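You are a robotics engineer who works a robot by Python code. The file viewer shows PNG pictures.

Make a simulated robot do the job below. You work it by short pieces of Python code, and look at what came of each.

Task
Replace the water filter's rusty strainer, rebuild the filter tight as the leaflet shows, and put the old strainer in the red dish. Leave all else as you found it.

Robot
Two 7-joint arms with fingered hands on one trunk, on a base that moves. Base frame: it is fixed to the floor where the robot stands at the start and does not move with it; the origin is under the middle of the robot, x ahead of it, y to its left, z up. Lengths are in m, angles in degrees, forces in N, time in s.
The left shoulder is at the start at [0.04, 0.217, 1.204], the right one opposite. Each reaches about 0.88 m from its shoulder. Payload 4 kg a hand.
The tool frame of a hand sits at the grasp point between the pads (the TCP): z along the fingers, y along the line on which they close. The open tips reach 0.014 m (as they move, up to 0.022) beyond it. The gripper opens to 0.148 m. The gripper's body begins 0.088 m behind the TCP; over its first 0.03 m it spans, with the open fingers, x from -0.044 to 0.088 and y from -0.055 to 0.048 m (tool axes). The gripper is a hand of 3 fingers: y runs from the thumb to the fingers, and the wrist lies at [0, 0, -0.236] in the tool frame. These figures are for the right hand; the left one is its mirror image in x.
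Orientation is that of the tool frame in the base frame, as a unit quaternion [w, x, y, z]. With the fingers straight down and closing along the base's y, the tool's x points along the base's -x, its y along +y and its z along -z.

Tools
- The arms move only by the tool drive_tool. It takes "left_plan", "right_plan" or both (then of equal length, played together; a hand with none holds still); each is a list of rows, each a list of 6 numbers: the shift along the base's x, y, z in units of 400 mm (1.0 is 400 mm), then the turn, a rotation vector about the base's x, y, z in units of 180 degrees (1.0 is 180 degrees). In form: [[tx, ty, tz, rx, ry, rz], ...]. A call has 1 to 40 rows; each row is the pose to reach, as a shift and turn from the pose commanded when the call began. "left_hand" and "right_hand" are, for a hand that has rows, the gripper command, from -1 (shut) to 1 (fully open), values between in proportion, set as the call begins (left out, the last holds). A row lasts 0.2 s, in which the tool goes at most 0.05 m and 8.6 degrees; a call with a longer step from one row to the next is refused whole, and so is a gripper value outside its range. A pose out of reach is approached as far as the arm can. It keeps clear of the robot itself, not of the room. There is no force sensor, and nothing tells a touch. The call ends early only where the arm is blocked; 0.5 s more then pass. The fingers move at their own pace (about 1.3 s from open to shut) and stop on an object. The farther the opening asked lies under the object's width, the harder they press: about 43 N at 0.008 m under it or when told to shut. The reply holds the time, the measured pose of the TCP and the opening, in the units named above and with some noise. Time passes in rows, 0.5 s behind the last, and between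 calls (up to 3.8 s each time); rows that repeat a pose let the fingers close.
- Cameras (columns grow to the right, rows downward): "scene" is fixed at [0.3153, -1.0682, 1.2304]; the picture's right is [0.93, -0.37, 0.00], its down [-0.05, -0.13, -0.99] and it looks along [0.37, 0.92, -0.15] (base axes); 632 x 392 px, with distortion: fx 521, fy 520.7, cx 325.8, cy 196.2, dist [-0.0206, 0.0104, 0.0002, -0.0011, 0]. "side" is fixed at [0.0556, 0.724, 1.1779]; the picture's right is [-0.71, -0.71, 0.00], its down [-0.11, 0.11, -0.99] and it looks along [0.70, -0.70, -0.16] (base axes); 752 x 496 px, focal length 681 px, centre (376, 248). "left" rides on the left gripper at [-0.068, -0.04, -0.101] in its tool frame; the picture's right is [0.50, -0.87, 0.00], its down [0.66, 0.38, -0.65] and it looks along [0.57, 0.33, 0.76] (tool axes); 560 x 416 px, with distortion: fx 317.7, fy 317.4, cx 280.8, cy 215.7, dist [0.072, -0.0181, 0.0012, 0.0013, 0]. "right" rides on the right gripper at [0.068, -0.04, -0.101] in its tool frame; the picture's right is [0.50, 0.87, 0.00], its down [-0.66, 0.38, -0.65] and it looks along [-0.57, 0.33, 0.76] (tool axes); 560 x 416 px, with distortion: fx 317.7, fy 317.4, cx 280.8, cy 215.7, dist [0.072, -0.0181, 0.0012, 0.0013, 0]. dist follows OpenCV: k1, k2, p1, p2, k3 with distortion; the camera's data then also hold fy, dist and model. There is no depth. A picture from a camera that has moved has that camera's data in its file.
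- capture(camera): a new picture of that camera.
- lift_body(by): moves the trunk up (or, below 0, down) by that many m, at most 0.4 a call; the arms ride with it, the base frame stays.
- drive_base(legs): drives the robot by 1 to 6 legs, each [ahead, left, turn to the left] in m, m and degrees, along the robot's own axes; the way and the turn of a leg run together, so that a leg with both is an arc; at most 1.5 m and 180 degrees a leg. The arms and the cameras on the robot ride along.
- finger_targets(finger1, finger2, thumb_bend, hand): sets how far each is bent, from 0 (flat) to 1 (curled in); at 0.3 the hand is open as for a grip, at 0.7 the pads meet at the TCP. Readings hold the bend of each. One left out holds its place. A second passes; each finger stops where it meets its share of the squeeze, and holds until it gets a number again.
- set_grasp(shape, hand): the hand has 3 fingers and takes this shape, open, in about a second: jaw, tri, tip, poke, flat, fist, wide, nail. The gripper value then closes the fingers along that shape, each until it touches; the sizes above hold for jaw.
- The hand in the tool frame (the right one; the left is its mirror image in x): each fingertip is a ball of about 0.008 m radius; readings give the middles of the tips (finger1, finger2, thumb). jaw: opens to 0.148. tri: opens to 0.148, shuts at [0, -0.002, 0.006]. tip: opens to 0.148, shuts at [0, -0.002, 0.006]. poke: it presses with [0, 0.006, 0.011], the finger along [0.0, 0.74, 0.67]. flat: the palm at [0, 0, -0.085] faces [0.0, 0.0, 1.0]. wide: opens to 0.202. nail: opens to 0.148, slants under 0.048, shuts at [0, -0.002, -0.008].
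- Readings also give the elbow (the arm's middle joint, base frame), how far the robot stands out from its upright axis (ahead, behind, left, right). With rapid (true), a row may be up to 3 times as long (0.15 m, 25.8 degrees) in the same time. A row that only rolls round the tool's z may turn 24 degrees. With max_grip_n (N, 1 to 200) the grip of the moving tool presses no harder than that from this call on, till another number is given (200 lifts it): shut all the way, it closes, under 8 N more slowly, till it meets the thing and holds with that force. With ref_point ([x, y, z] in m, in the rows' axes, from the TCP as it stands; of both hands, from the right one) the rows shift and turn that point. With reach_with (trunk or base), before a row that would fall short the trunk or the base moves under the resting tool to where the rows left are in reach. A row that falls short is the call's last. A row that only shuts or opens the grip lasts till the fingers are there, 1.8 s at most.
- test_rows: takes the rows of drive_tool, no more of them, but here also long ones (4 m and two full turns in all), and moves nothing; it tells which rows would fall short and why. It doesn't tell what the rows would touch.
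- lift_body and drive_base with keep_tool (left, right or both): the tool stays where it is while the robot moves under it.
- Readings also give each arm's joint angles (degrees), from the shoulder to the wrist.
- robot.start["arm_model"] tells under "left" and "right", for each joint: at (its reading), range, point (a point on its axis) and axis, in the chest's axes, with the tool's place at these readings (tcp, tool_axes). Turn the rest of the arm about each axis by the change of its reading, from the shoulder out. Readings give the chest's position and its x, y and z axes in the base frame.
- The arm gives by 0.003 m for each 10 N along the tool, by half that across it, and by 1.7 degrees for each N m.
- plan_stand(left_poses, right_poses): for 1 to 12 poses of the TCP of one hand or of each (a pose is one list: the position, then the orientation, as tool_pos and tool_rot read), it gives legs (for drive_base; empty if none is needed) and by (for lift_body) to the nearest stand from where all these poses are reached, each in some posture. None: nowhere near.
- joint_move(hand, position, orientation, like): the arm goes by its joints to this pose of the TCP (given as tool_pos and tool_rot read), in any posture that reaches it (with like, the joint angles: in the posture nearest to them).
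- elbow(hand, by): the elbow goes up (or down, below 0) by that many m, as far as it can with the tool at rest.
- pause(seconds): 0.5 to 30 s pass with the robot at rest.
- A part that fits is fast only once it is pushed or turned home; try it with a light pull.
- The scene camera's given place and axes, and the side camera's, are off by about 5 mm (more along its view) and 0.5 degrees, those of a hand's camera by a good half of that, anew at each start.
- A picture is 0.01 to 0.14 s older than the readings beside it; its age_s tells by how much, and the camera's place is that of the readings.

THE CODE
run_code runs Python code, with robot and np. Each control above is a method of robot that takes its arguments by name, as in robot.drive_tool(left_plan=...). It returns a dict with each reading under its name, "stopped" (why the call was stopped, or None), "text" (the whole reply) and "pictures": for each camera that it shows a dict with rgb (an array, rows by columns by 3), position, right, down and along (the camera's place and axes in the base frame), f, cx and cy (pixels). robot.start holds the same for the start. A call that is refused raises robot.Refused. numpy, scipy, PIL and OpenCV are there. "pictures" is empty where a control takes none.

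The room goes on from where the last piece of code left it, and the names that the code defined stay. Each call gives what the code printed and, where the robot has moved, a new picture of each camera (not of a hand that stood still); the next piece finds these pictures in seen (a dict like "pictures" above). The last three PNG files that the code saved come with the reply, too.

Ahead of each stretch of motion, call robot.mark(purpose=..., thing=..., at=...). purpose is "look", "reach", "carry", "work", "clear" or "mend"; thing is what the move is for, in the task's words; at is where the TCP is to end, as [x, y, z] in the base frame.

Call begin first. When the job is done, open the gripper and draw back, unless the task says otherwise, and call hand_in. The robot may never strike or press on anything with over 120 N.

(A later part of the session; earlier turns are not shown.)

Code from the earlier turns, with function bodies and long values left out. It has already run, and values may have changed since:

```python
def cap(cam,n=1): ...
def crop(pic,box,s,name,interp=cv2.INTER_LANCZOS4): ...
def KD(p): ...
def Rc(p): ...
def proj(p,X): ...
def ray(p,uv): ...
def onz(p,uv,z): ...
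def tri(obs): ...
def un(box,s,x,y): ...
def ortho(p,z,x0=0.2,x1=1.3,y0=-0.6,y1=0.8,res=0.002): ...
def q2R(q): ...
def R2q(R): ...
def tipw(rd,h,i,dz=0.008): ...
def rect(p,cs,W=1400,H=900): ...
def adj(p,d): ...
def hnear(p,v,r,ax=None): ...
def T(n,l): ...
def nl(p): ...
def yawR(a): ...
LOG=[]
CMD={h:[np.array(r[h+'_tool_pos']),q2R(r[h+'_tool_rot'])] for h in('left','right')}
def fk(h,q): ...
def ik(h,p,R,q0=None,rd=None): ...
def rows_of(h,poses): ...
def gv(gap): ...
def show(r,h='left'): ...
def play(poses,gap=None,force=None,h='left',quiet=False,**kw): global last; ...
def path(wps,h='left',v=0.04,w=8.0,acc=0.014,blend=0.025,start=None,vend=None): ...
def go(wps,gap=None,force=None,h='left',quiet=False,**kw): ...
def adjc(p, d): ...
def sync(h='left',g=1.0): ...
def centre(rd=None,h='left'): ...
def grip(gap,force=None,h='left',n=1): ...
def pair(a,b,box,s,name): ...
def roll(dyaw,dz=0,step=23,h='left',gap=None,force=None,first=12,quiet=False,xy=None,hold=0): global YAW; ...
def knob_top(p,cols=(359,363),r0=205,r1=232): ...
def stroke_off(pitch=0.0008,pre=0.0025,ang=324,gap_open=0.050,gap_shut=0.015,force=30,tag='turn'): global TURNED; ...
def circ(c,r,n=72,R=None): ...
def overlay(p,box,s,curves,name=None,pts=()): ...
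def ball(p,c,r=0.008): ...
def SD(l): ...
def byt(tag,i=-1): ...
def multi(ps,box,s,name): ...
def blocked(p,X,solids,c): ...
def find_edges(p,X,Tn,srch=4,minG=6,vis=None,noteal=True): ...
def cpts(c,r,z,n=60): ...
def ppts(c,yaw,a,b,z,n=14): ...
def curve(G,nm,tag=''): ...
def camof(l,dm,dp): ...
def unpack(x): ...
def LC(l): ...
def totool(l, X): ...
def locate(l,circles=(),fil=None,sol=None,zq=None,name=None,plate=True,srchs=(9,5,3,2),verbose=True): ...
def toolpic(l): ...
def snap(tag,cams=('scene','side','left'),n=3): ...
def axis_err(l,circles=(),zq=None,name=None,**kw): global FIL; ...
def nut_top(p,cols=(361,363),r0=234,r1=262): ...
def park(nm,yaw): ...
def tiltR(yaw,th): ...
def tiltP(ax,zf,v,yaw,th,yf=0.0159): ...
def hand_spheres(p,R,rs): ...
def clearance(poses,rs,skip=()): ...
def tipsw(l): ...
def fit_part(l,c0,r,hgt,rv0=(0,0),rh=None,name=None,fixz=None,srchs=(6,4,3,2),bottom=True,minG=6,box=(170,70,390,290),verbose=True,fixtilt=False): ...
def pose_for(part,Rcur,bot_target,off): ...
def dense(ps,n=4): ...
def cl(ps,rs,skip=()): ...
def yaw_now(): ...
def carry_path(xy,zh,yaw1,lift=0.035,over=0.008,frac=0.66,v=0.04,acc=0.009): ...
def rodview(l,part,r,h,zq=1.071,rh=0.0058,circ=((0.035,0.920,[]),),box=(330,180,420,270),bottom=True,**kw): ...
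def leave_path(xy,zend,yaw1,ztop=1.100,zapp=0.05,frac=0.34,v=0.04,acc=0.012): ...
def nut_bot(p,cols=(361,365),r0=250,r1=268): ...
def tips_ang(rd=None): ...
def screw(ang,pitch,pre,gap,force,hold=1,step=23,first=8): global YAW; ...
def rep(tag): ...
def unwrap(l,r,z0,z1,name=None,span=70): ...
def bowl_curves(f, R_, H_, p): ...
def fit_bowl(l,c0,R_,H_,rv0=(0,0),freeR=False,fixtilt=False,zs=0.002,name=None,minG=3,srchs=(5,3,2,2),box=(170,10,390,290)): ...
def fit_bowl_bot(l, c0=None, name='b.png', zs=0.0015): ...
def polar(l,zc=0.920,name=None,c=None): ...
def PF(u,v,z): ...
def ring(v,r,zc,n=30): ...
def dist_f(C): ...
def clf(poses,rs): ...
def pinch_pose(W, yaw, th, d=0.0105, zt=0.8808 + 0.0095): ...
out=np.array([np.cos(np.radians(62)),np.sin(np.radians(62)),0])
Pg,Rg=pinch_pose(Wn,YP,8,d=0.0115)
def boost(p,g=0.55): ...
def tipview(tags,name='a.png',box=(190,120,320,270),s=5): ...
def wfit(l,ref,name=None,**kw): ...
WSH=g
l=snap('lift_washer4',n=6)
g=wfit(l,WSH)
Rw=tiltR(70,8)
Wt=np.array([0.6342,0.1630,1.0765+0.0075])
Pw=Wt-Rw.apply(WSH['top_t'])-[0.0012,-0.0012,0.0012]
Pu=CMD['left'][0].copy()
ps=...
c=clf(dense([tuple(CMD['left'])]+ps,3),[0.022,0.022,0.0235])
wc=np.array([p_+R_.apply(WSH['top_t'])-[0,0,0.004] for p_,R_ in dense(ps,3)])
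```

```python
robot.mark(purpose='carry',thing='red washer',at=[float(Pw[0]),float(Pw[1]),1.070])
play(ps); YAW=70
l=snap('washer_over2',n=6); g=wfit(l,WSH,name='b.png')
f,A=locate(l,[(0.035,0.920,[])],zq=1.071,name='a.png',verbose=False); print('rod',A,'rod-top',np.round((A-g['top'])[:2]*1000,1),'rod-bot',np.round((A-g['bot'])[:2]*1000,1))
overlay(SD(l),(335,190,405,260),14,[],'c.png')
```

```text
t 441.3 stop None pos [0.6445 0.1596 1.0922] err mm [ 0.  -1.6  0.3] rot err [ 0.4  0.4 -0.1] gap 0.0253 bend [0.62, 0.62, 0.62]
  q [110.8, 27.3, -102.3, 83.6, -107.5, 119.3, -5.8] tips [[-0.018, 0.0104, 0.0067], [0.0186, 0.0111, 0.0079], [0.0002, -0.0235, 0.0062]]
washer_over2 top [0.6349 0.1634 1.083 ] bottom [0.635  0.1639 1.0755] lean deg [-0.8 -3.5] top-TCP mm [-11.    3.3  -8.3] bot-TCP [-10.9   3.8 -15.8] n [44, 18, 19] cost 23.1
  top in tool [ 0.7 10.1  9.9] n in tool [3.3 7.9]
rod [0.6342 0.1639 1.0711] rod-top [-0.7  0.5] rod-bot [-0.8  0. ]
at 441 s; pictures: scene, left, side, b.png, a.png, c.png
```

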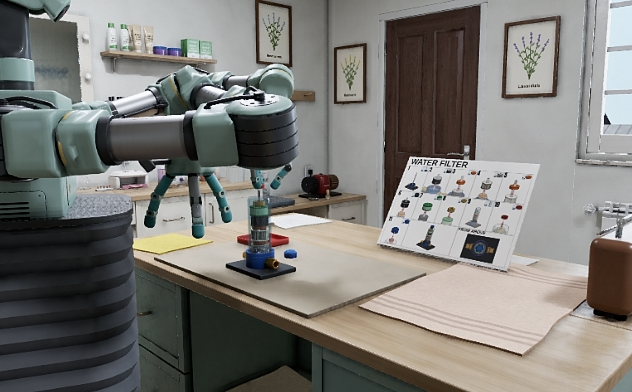

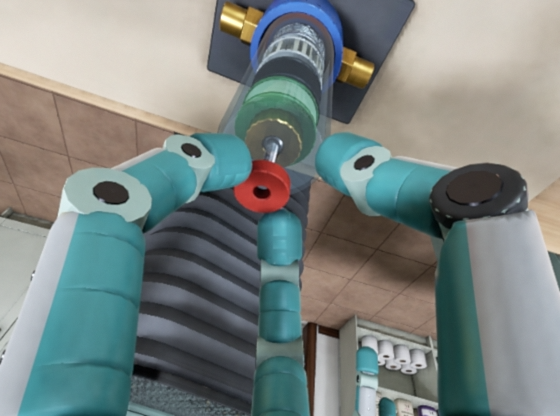

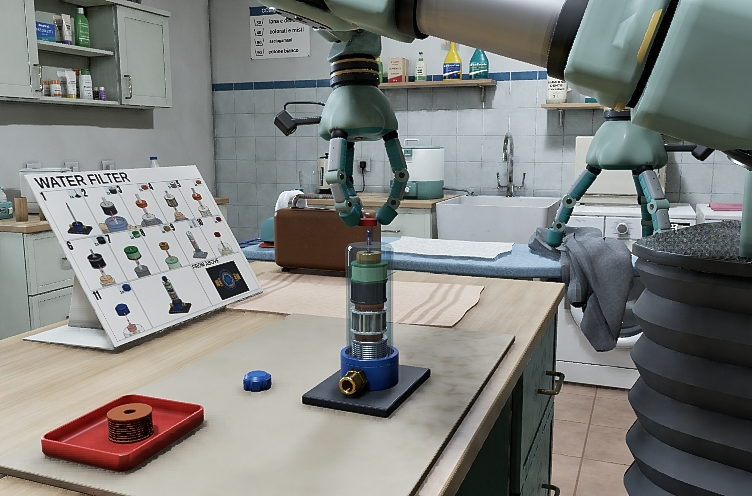

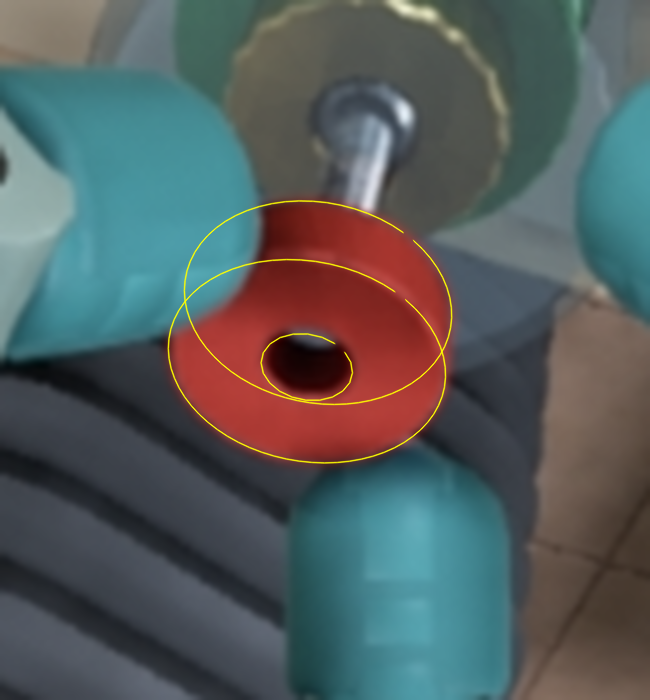

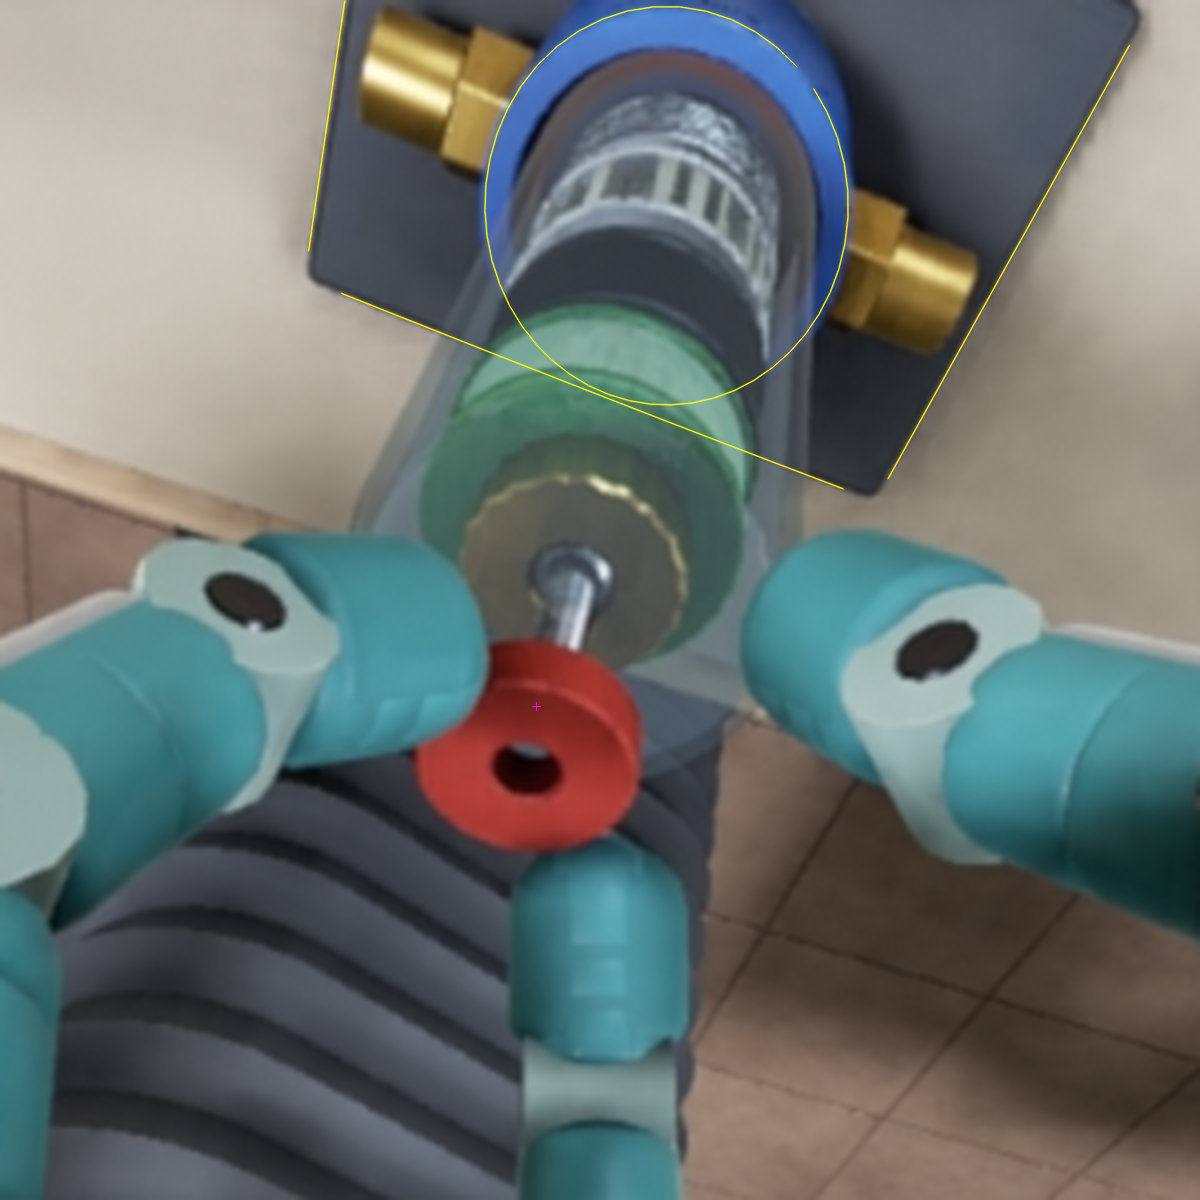

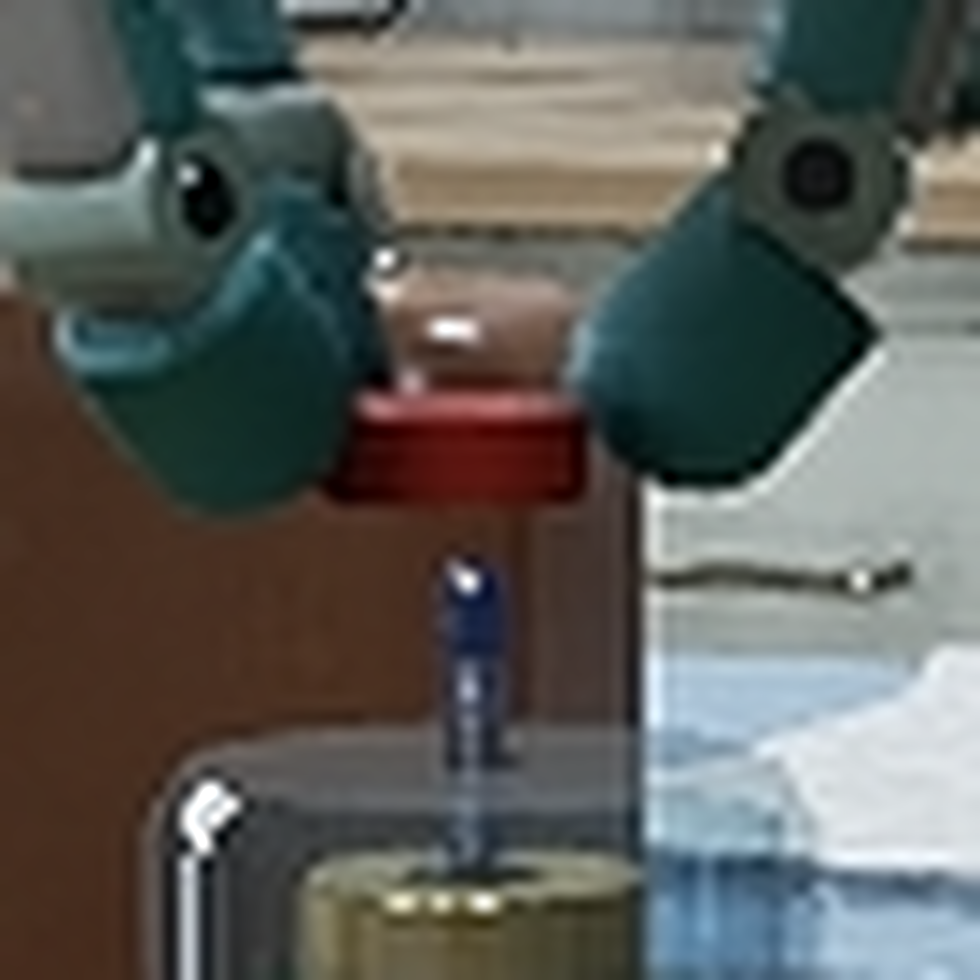

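```python
Pu=CMD['left'][0].copy()
play([(Pu+[-0.0013,-0.0013,-0.002],Rw)])
l=snap('washer_over3',n=4); g=wfit(l,WSH)
crop(l['left'],(220,120,310,230),9,'b.png')
multi([byt('washer_over2')['side'],l['side']],(345,205,395,250),14,'c.png')
```

```text
t 441.7 stop None pos [0.6446 0.1594 1.0912] err mm [ 1.4 -0.5  1.3] rot err [ 0.3  0.3 -0. ] gap 0.0253 bend [0.62, 0.62, 0.62]
  q [110.6, 27.3, -102.1, 84.0, -107.6, 119.1, -5.3] tips [[-0.018, 0.0104, 0.0067], [0.0186, 0.0111, 0.0079], [0.0002, -0.0235, 0.0062]]
washer_over3 top [0.6339 0.1619 1.0834] bottom [0.634  0.1624 1.0759] lean deg [-0.9 -3.3] top-TCP mm [-11.    3.3  -8.2] bot-TCP [-10.9   3.8 -15.7] n [45, 19, 20] cost 25.3
  top in tool [ 0.7 10.1  9.8] n in tool [3.2 8.1]
at 442 s; pictures: scene, side, b.png, c.png
```

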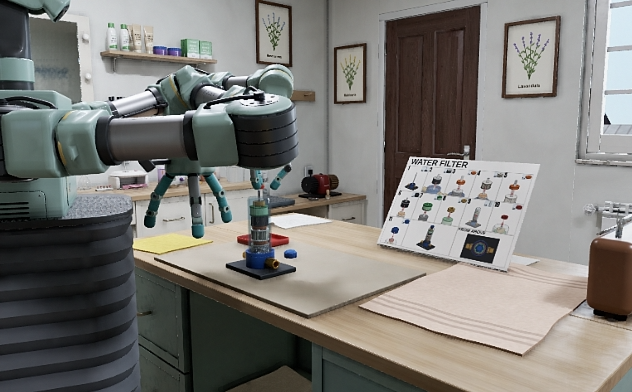

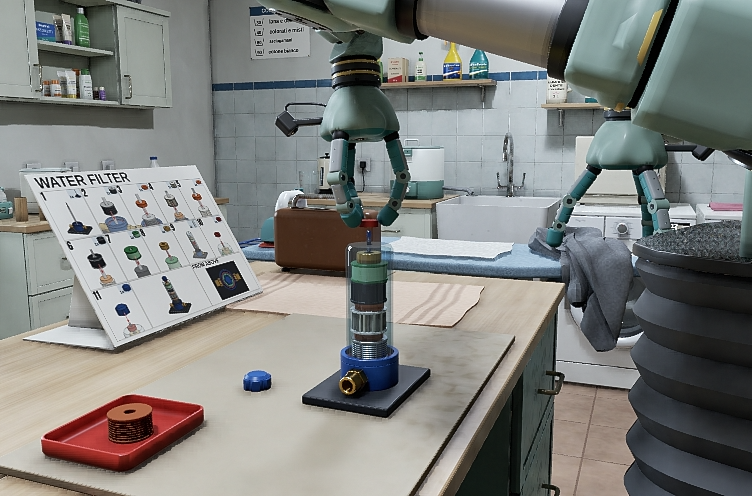

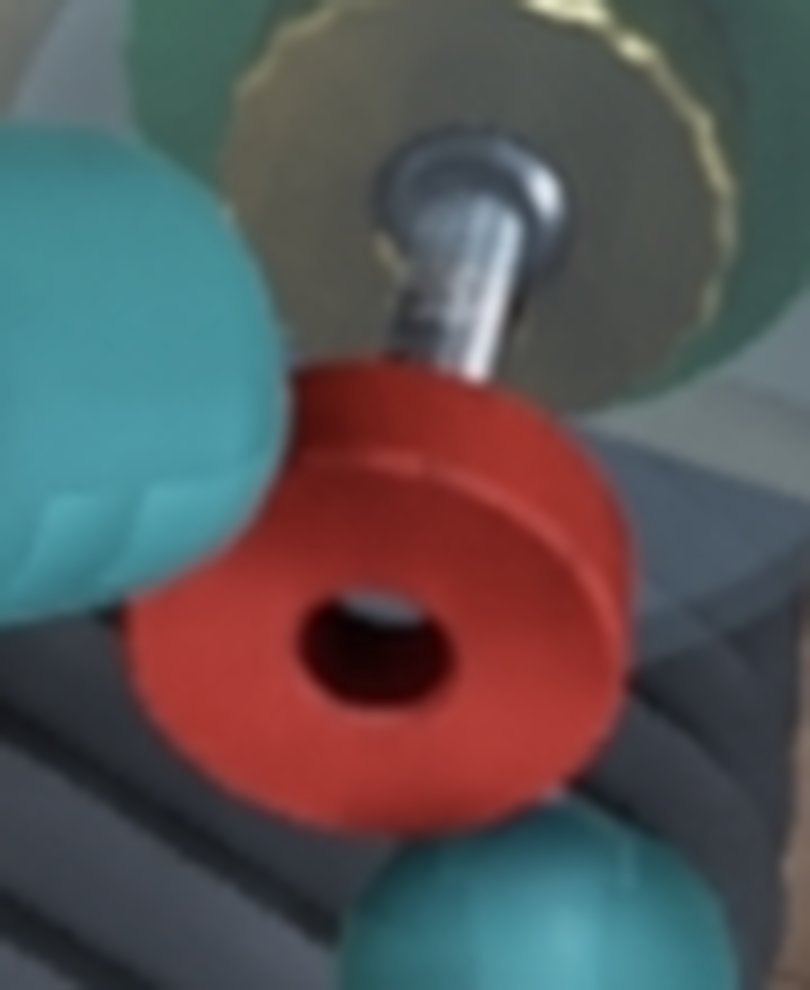

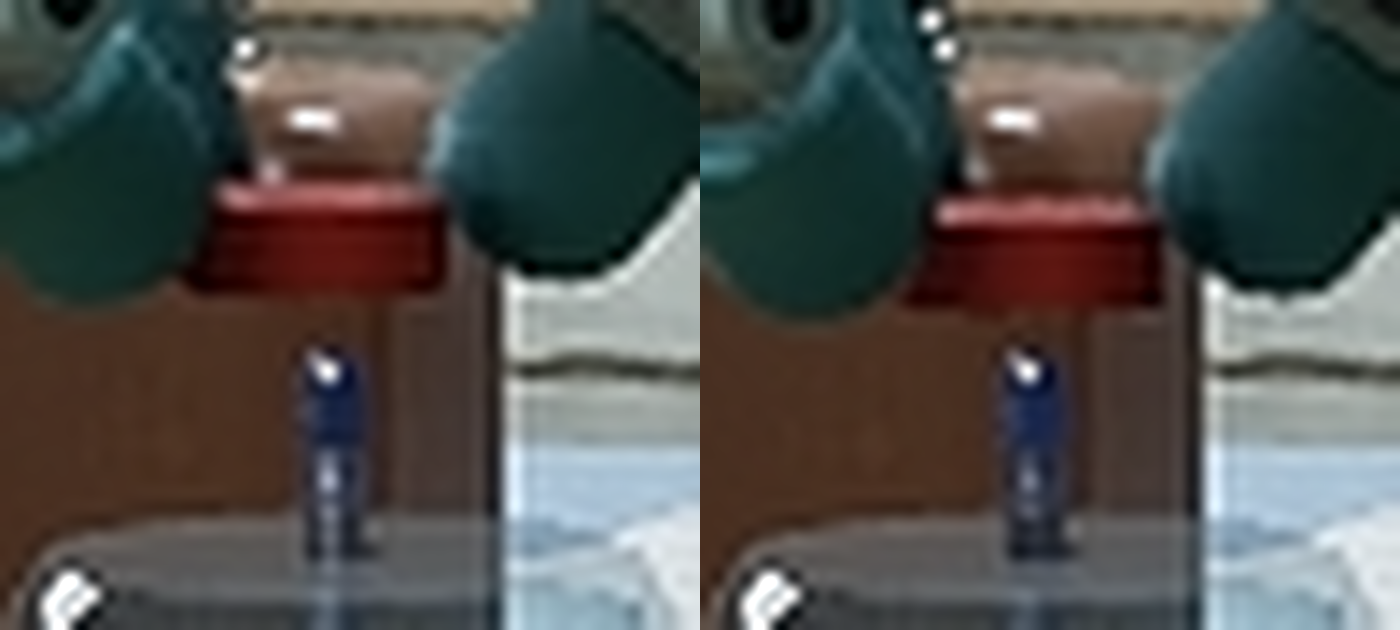

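```python
Pu=CMD['left'][0].copy()
go([(Pu+[-0.0003,-0.0005,-0.003],Rw),(Pu+[-0.0003,-0.0005,-0.011],Rw)],v=0.003,acc=0.003)
l=snap('washer_tip',n=4); g=wfit(l,WSH)
crop(l['left'],(220,120,310,230),9,'b.png')
multi([byt('washer_over3')['side'],l['side']],(345,205,395,250),14,'c.png')
```

```text
t 443.3 stop None pos [0.6421 0.158  1.0791] err mm [-0.8 -1.4  0.2] rot err [ 0.3  0.3 -0. ] gap 0.0253 bend [0.62, 0.62, 0.62]
  q [108.7, 27.8, -100.6, 85.1, -109.2, 119.1, -4.2] tips [[-0.018, 0.0104, 0.0067], [0.0186, 0.0111, 0.0079], [0.0002, -0.0235, 0.0062]]
washer_tip top [0.6329 0.1601 1.0673] bottom [0.6331 0.1616 1.0599] lean deg [ -1.6 -10.9] top-TCP mm [-11.1   3.3 -10.8] bot-TCP [-10.9   4.7 -18.2] n [50, 17, 19] cost 22.5
  top in tool [ 0.7  9.9 12.4] n in tool [10.6  6. ]
at 444 s; pictures: scene, left, side, b.png, c.png
```

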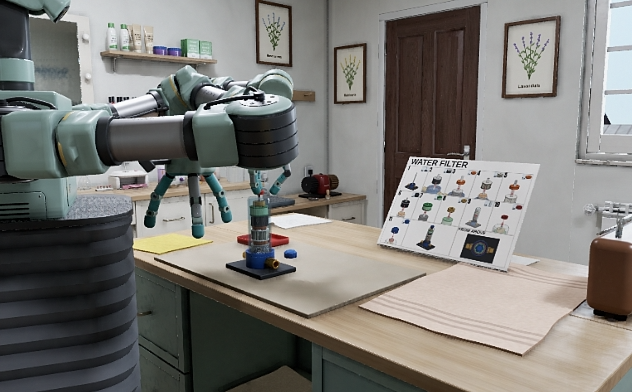

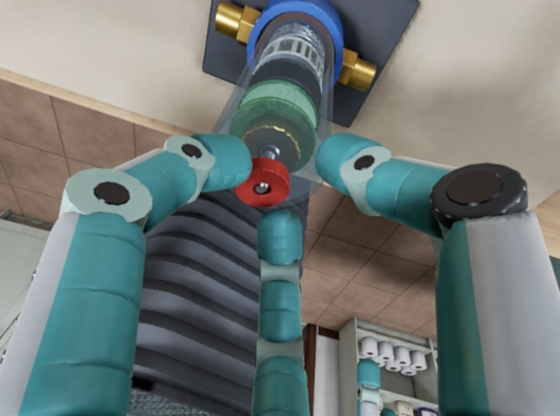

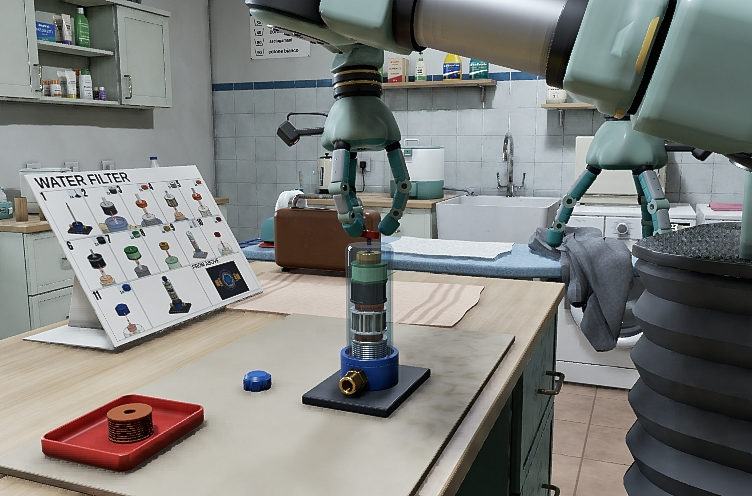

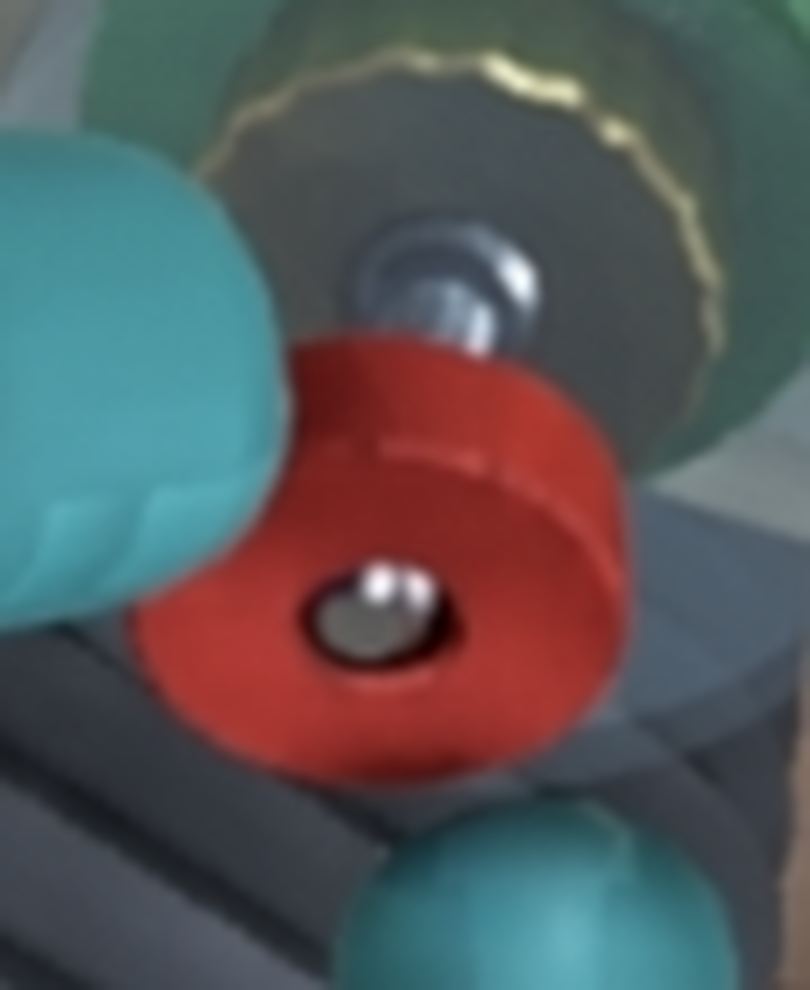

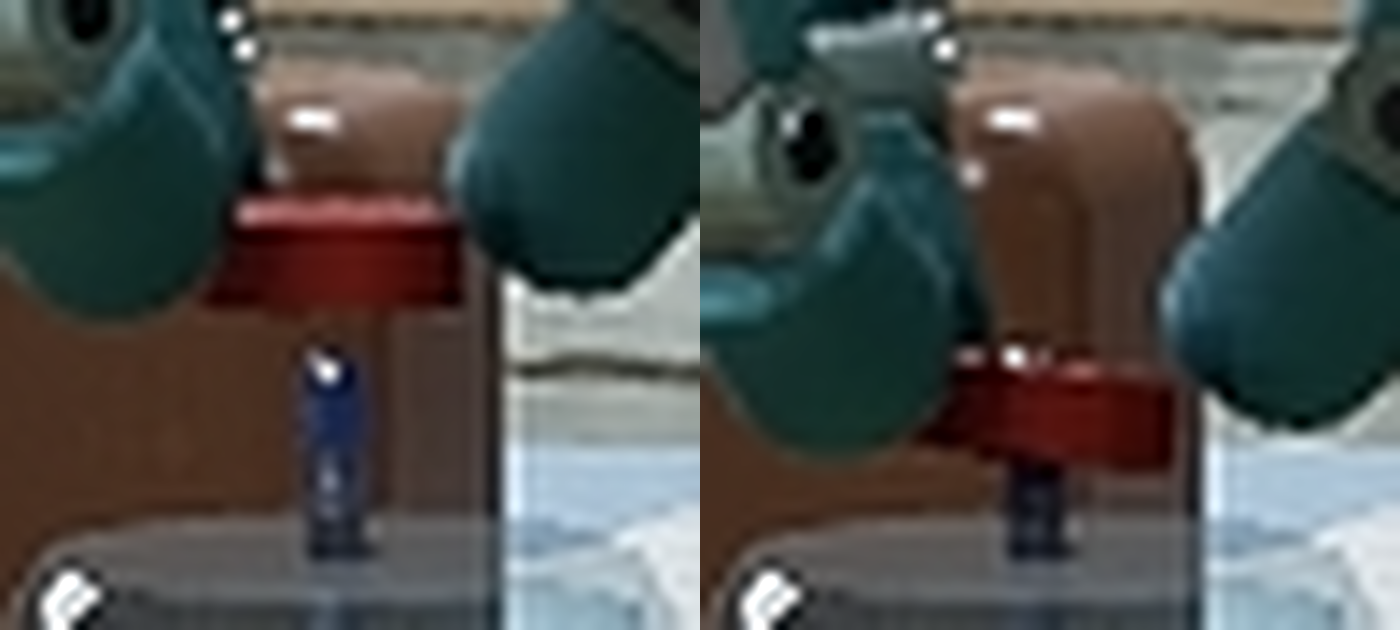

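```python
Pu=CMD['left'][0].copy()
play([(Pu+[0.0005,0.0007,-0.002],Rw),(Pu+[0.0007,0.001,-0.004],Rw)])
robot.mark(purpose='clear',thing='red washer',at=[float(x) for x in CMD['left'][0]])
grip(0.052,25)
l=snap('washer_released2',n=4)
crop(l['left'],(200,100,340,250),7,'b.png')
multi([byt('at_washer')['side'],l['side']],(335,205,405,260),12,'c.png')
```

```text
t 444.3 stop None pos [0.643  0.159  1.0759] err mm [-0.6 -1.4  1. ] rot err [ 0.3  0.3 -0. ] gap 0.0249 bend [0.63, 0.62, 0.62]
  q [108.4, 27.8, -100.8, 85.0, -109.3, 118.7, -4.2] tips [[-0.0167, 0.0122, 0.0065], [0.0186, 0.0111, 0.0079], [0.0002, -0.0235, 0.0062]]
t 445.1 stop None pos [0.6429 0.159  1.0759] err mm [-0.7 -1.4  1. ] rot err [ 0.3  0.3 -0. ] gap 0.0511 bend [0.56, 0.56, 0.56]
  q [108.4, 27.8, -100.7, 85.0, -109.3, 118.7, -4.2] tips [[-0.0297, 0.0167, 0.0061], [0.0288, 0.0173, 0.0052], [-0.0004, -0.0339, 0.0055]]
at 445 s; pictures: scene, left, side, b.png, c.png
```

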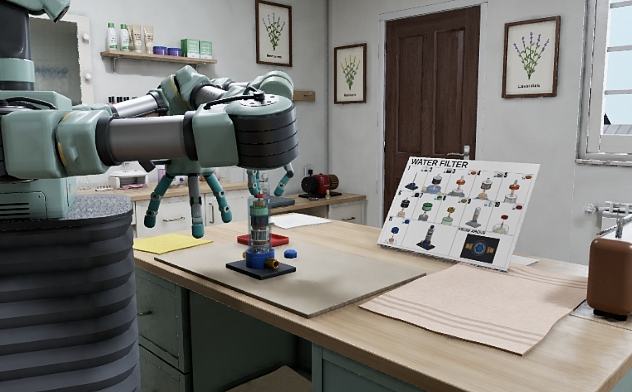

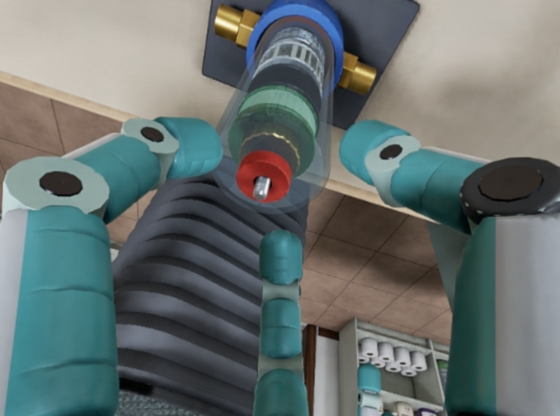

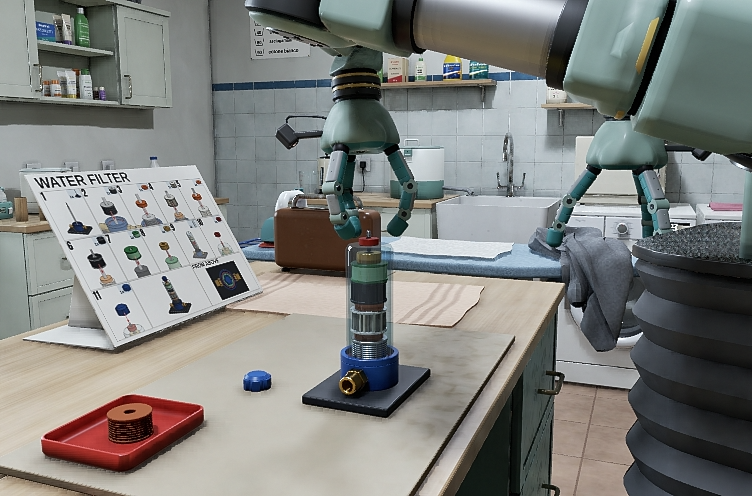

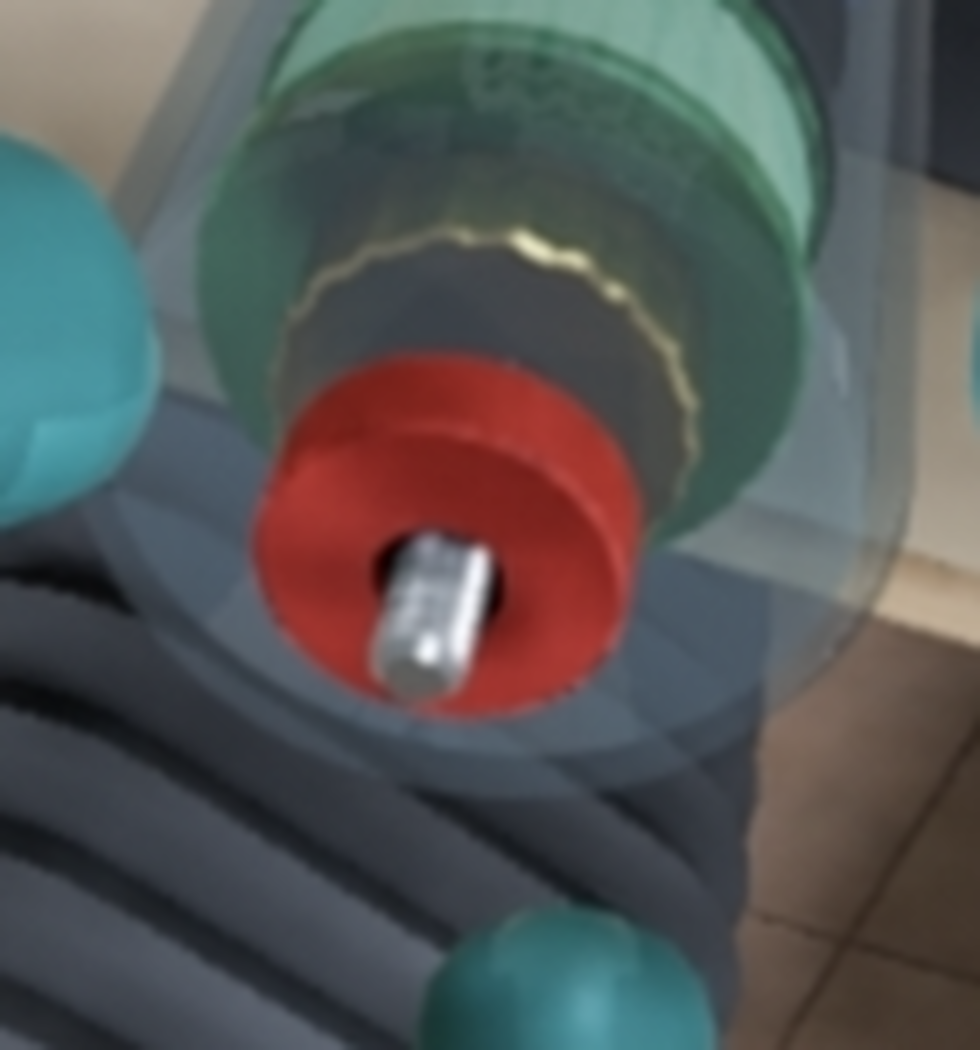

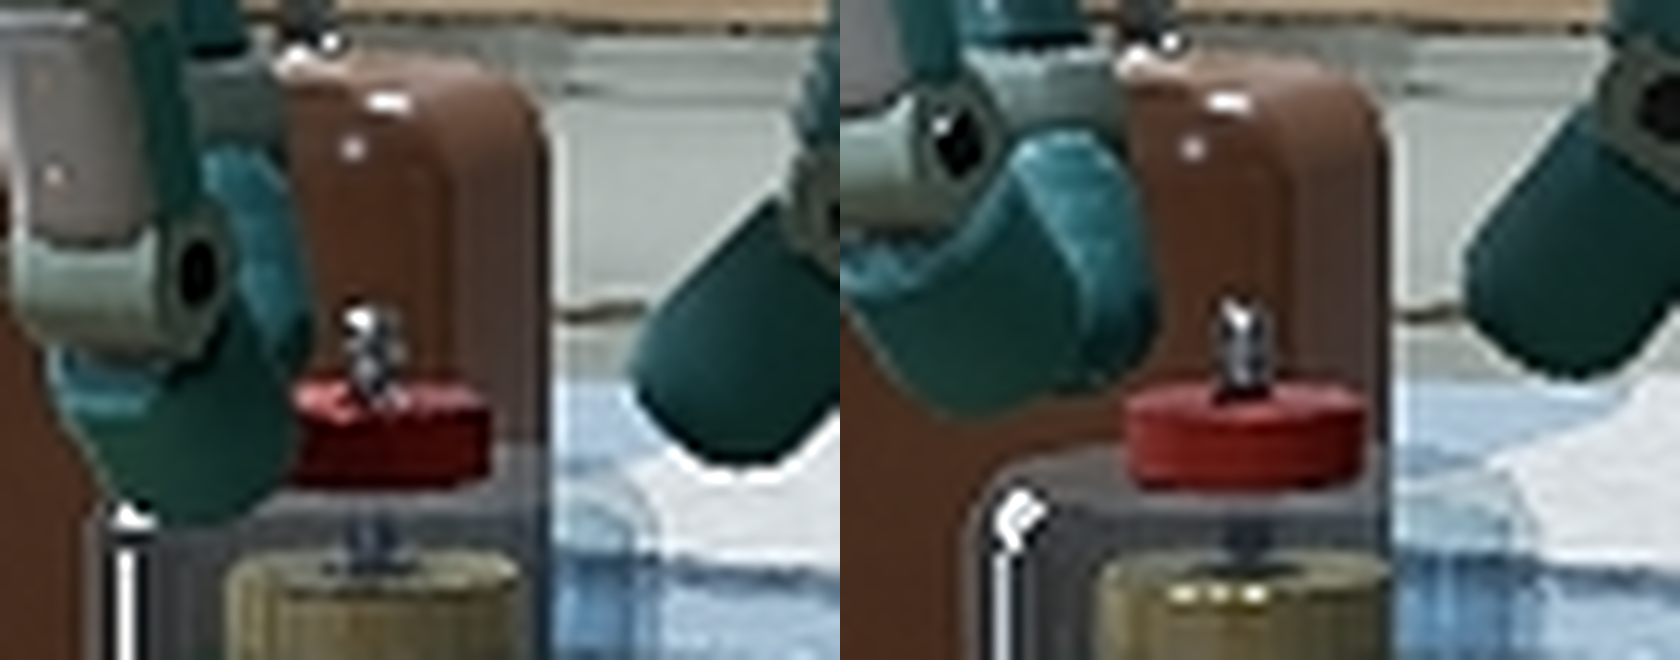

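```python
def yaw_of(l):
    R=q2R(l['rd']['left_tool_rot']); y=R.apply([0,1,0]); return round((np.degrees(np.arctan2(y[1],y[0]))-90+100)%360-100,1)
for i,q in enumerate(LOG):
    if i<17 or 129<=i<=146: print(i,q['tag'],yaw_of(q),np.round(toolpic(q)[0],4),q['rd']['left_finger_gap'],q.get('cmd',[None])[0])
multi([LOG[i]['left'] for i in (2,13,15,16)],(200,110,360,290),3,'a.png')
multi([LOG[i]['side'] for i in (0,2,11,13)],(330,190,400,260),7,'b.png')
q=byt('lift_washer4'); crop(q['left'],(390,100,510,200),8,'c.png')
```

```text
0 after_drive -0.1 [0.4843 0.2777 1.1371] 0.148 None
1 hover_knob -85.1 [0.6358 0.1621 1.1189] 0.0601 None
2 grip_knob -90.1 [0.6351 0.1665 1.0739] 0.0302 None
3 turn1 -73.9 [0.6342 0.1664 1.072 ] 0.0304 None
4 turn2 90.0 [0.6373 0.1626 1.0736] 0.0306 None
5 turn3 238.3 [0.6354 0.1671 1.074 ] 0.0306 None
6 back1 -86.3 [0.6366 0.164  1.0757] 0.0516 None
7 turn4 238.2 [0.6352 0.1648 1.0754] 0.0317 None
8 back -86.1 [0.6353 0.1625 1.0756] 0.0509 None
9 turn 238.2 [0.635 0.165 1.075] 0.0314 None
10 back -86.2 [0.6349 0.1636 1.0762] 0.0495 None
11 turn 238.1 [0.6354 0.1647 1.0759] 0.0329 None
12 back -86.1 [0.6356 0.163  1.0773] 0.0506 None
13 turn 238.2 [0.6367 0.1642 1.0799] 0.033 None
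14 knob_low 140.0 [0.7418 0.2517 0.8942] 0.0331 None
15 knob_down 140.1 [0.7399 0.2527 0.8836] 0.033 None
16 knob_released 140.1 [0.7414 0.2527 0.8857] 0.0499 None
129 over_nut 75.1 [0.5756 0.2943 0.9022] 0.0454 [0.575  0.2968 0.9   ]
130 at_nut2 75.1 [0.5771 0.2947 0.8869] 0.0454 [0.5756 0.2973 0.8845]
131 grip_nut3 75.1 [0.577  0.2949 0.8867] 0.0273 [0.5756 0.2973 0.8845]
132 nut_over 75.0 [0.6344 0.1624 1.0923] 0.0272 [0.633  0.165  1.0925]
133 nut_tip 75.1 [0.6343 0.1624 1.0621] 0.0273 [0.6325 0.1652 1.063 ]
134 nut_start 75.1 [0.6338 0.1635 1.0573] 0.0273 [0.6324 0.1648 1.0545]
135 nut_on1 -87.9 [0.6341 0.1627 1.0548] 0.0267 [0.6324 0.1648 1.0545]
136 nut_back1 236.2 [0.6334 0.164  1.0551] 0.0427 [0.6328 0.1644 1.0535]
137 nut_on2 -88.1 [0.635  0.1617 1.0516] 0.0283 [0.6331 0.164  1.0502]
138 nut_back 236.2 [0.6345 0.1622 1.0527] 0.0413 [0.6331 0.164  1.052 ]
139 nut_on -88.1 [0.6348 0.1634 1.0509] 0.0302 [0.6331 0.164  1.0505]
140 nut_back 236.3 [0.6331 0.1623 1.0514] 0.042 [0.6331 0.164  1.0507]
141 nut_on -88.2 [0.6332 0.1629 1.0484] 0.0286 [0.6331 0.164  1.0491]
142 nut_back 236.2 [0.6342 0.1629 1.0494] 0.0425 [0.6331 0.164  1.0493]
143 nut_on -87.9 [0.6341 0.1639 1.0483] 0.0274 [0.6331 0.164  1.0478]
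144 nut_back 236.3 [0.6343 0.1632 1.0471] 0.0428 [0.6331 0.164  1.0478]
145 nut_t 126.0 [0.6357 0.1621 1.0476] 0.0297 [0.6331 0.164  1.0473]
146 nut_t 98.0 [0.6341 0.1617 1.0456] 0.03 [0.6331 0.164  1.0472]
at 445 s; pictures: a.png, b.png, c.png
```

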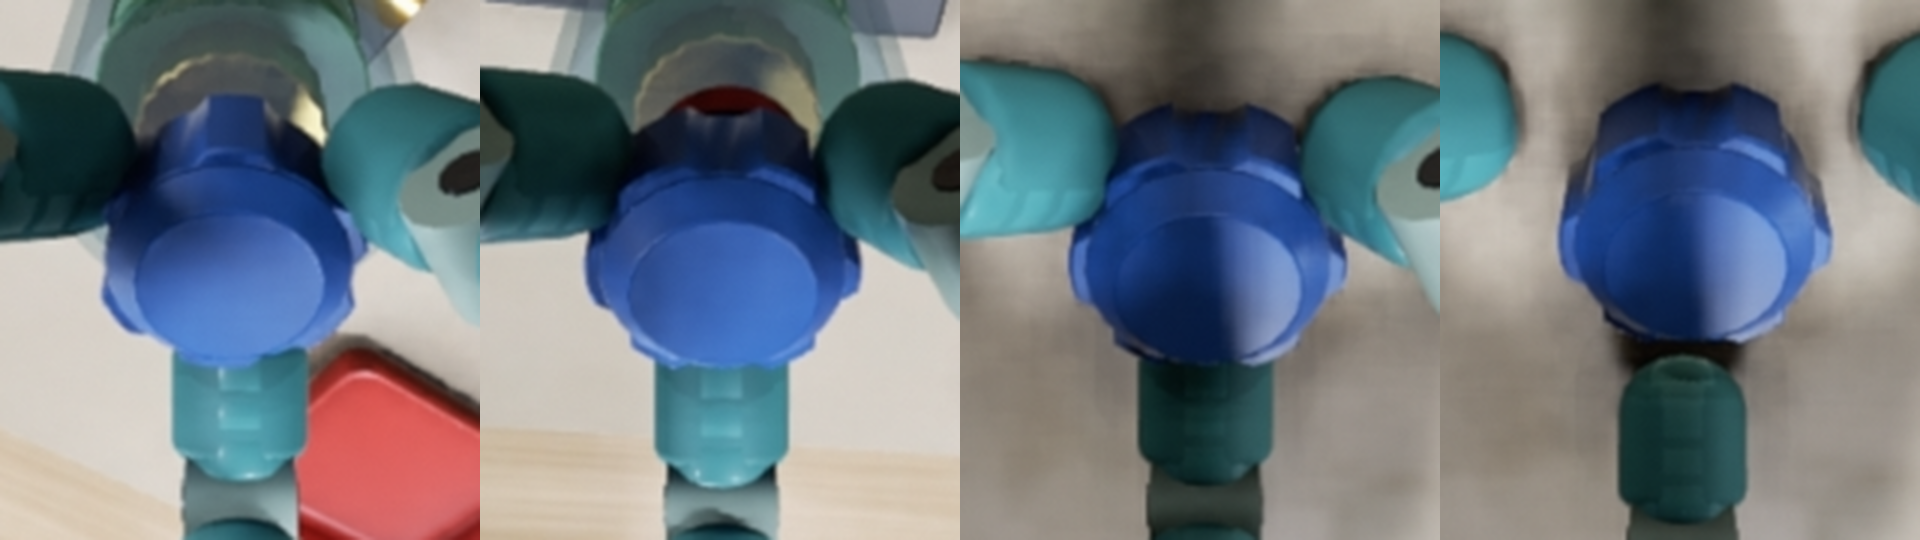

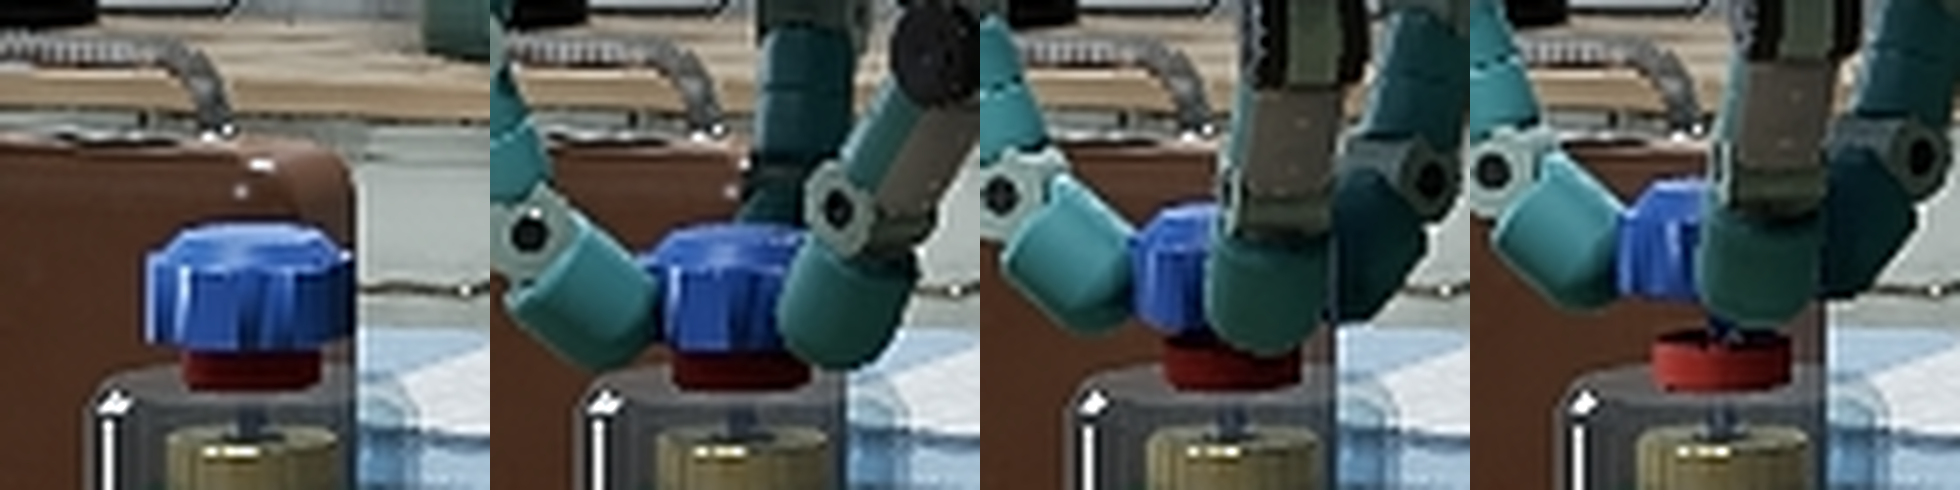

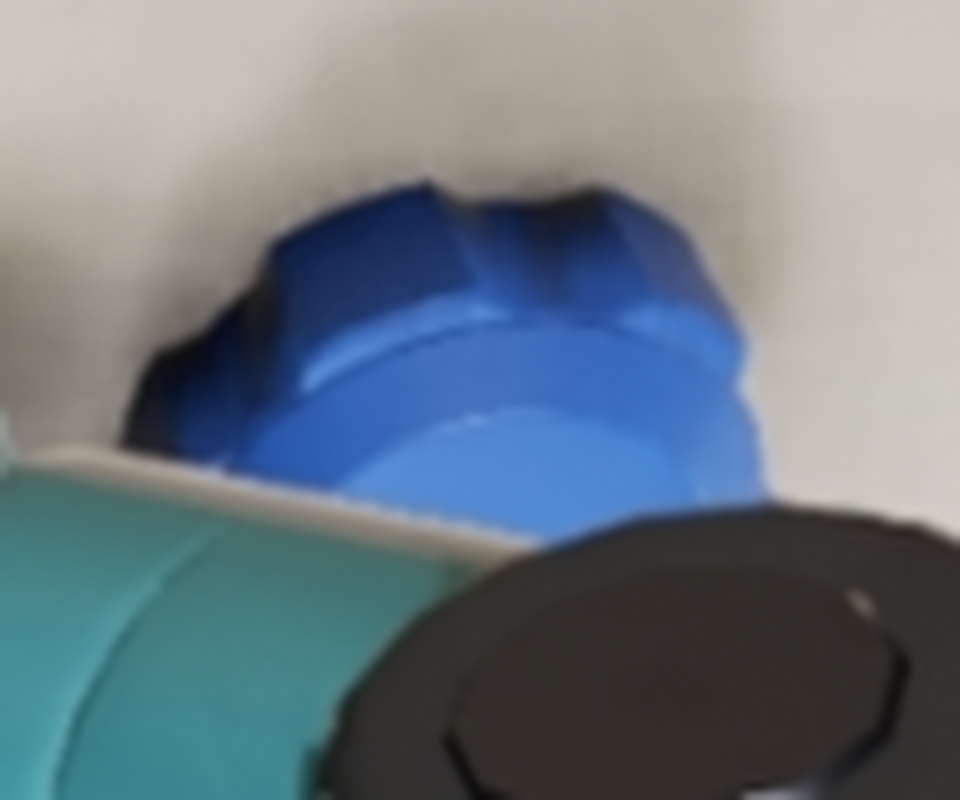

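```python
q=byt('knob_released'); K0=onz(LC(q),(200+ (1695-1440+0.5)/3-0.5,110+(265+0.5)/3-0.5),0.8898); print(K0)
Kc=K0[:2]-[0.0010,-0.0018]
P0=CMD['left'][0].copy(); Pe=np.r_[Kc,0.914]
ps=path([(np.r_[P0[:2],1.103],tiltR(70,7)),(np.r_[P0[:2]+(Pe-P0)[:2]*0.62,1.100],tiltR(73,2)),(Pe+[0,0,0.06],yawR(75)),(Pe,yawR(75))],v=0.04,acc=0.012,vend=0.008,blend=0.025)
c=clf(dense([tuple(CMD['left'])]+ps,3),[0.034]*3); print(len(ps),c); print(cl(ps,[0.034]*3,skip=('mat','bowl','cup','port1','port2','stack','nutp','rod','tip','ring2')))
t=robot.test_rows(left_plan=rows_of('left',ps+[(np.r_[Kc,0.885],yawR(75))]))['text']; print(t[:80])
if t.startswith('every') and c['rod'][0]>6 and c['bowl'][0]>3:
    robot.mark(purpose='reach',thing='blue knob',at=[float(Kc[0]),float(Kc[1]),0.885])
    play(ps); YAW=75
    l=snap('over_knob',n=4)
    g=fit_part(l,K0,0.0117,0.001,bottom=False,fixtilt=True,fixz=0.0006,name='b.png',box=(210,100,350,240),minG=3,srchs=(5,3,2,2))
```

```text
[0.7418 0.2556 0.8898]
12 {'cup': (47.1, 38, 'f30'), 'bowl': (7.7, 0, 'f30'), 'rod': (15.8, 11, 'f30'), 'tube': (72.7, 38, 'f30'), 'hexa': (69.4, 38, 'f30'), 'knob': (14.1, 38, 'f30')}
{'plate': (21.6, 35, 'f30'), 'knob': (14.1, 35, 'f30')}
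every row is in reach
left fingertips at the last pose, as now bent (base frame)
t 447.9 stop None pos [0.7399 0.2553 0.9163] err mm [-0.9 -2.1  2.3] rot err [ 0.4  0.3 -0.1] gap 0.0512 bend [0.56, 0.56, 0.56]
  q [90.6, 32.0, -101.5, 66.5, -114.3, 95.9, -10.0] tips [[-0.0297, 0.0167, 0.0061], [0.0288, 0.0173, 0.0052], [-0.0004, -0.0339, 0.0055]]
over_knob top [0.7416 0.2549 0.8899] bottom [0.7416 0.2549 0.8889] lean deg [0. 0.] top-TCP mm [ -0.7  -0.4 -26.9] bot-TCP [ -0.7  -0.4 -27.9] n [48] cost 12.3
at 448 s; pictures: scene, left, side, b.png
```

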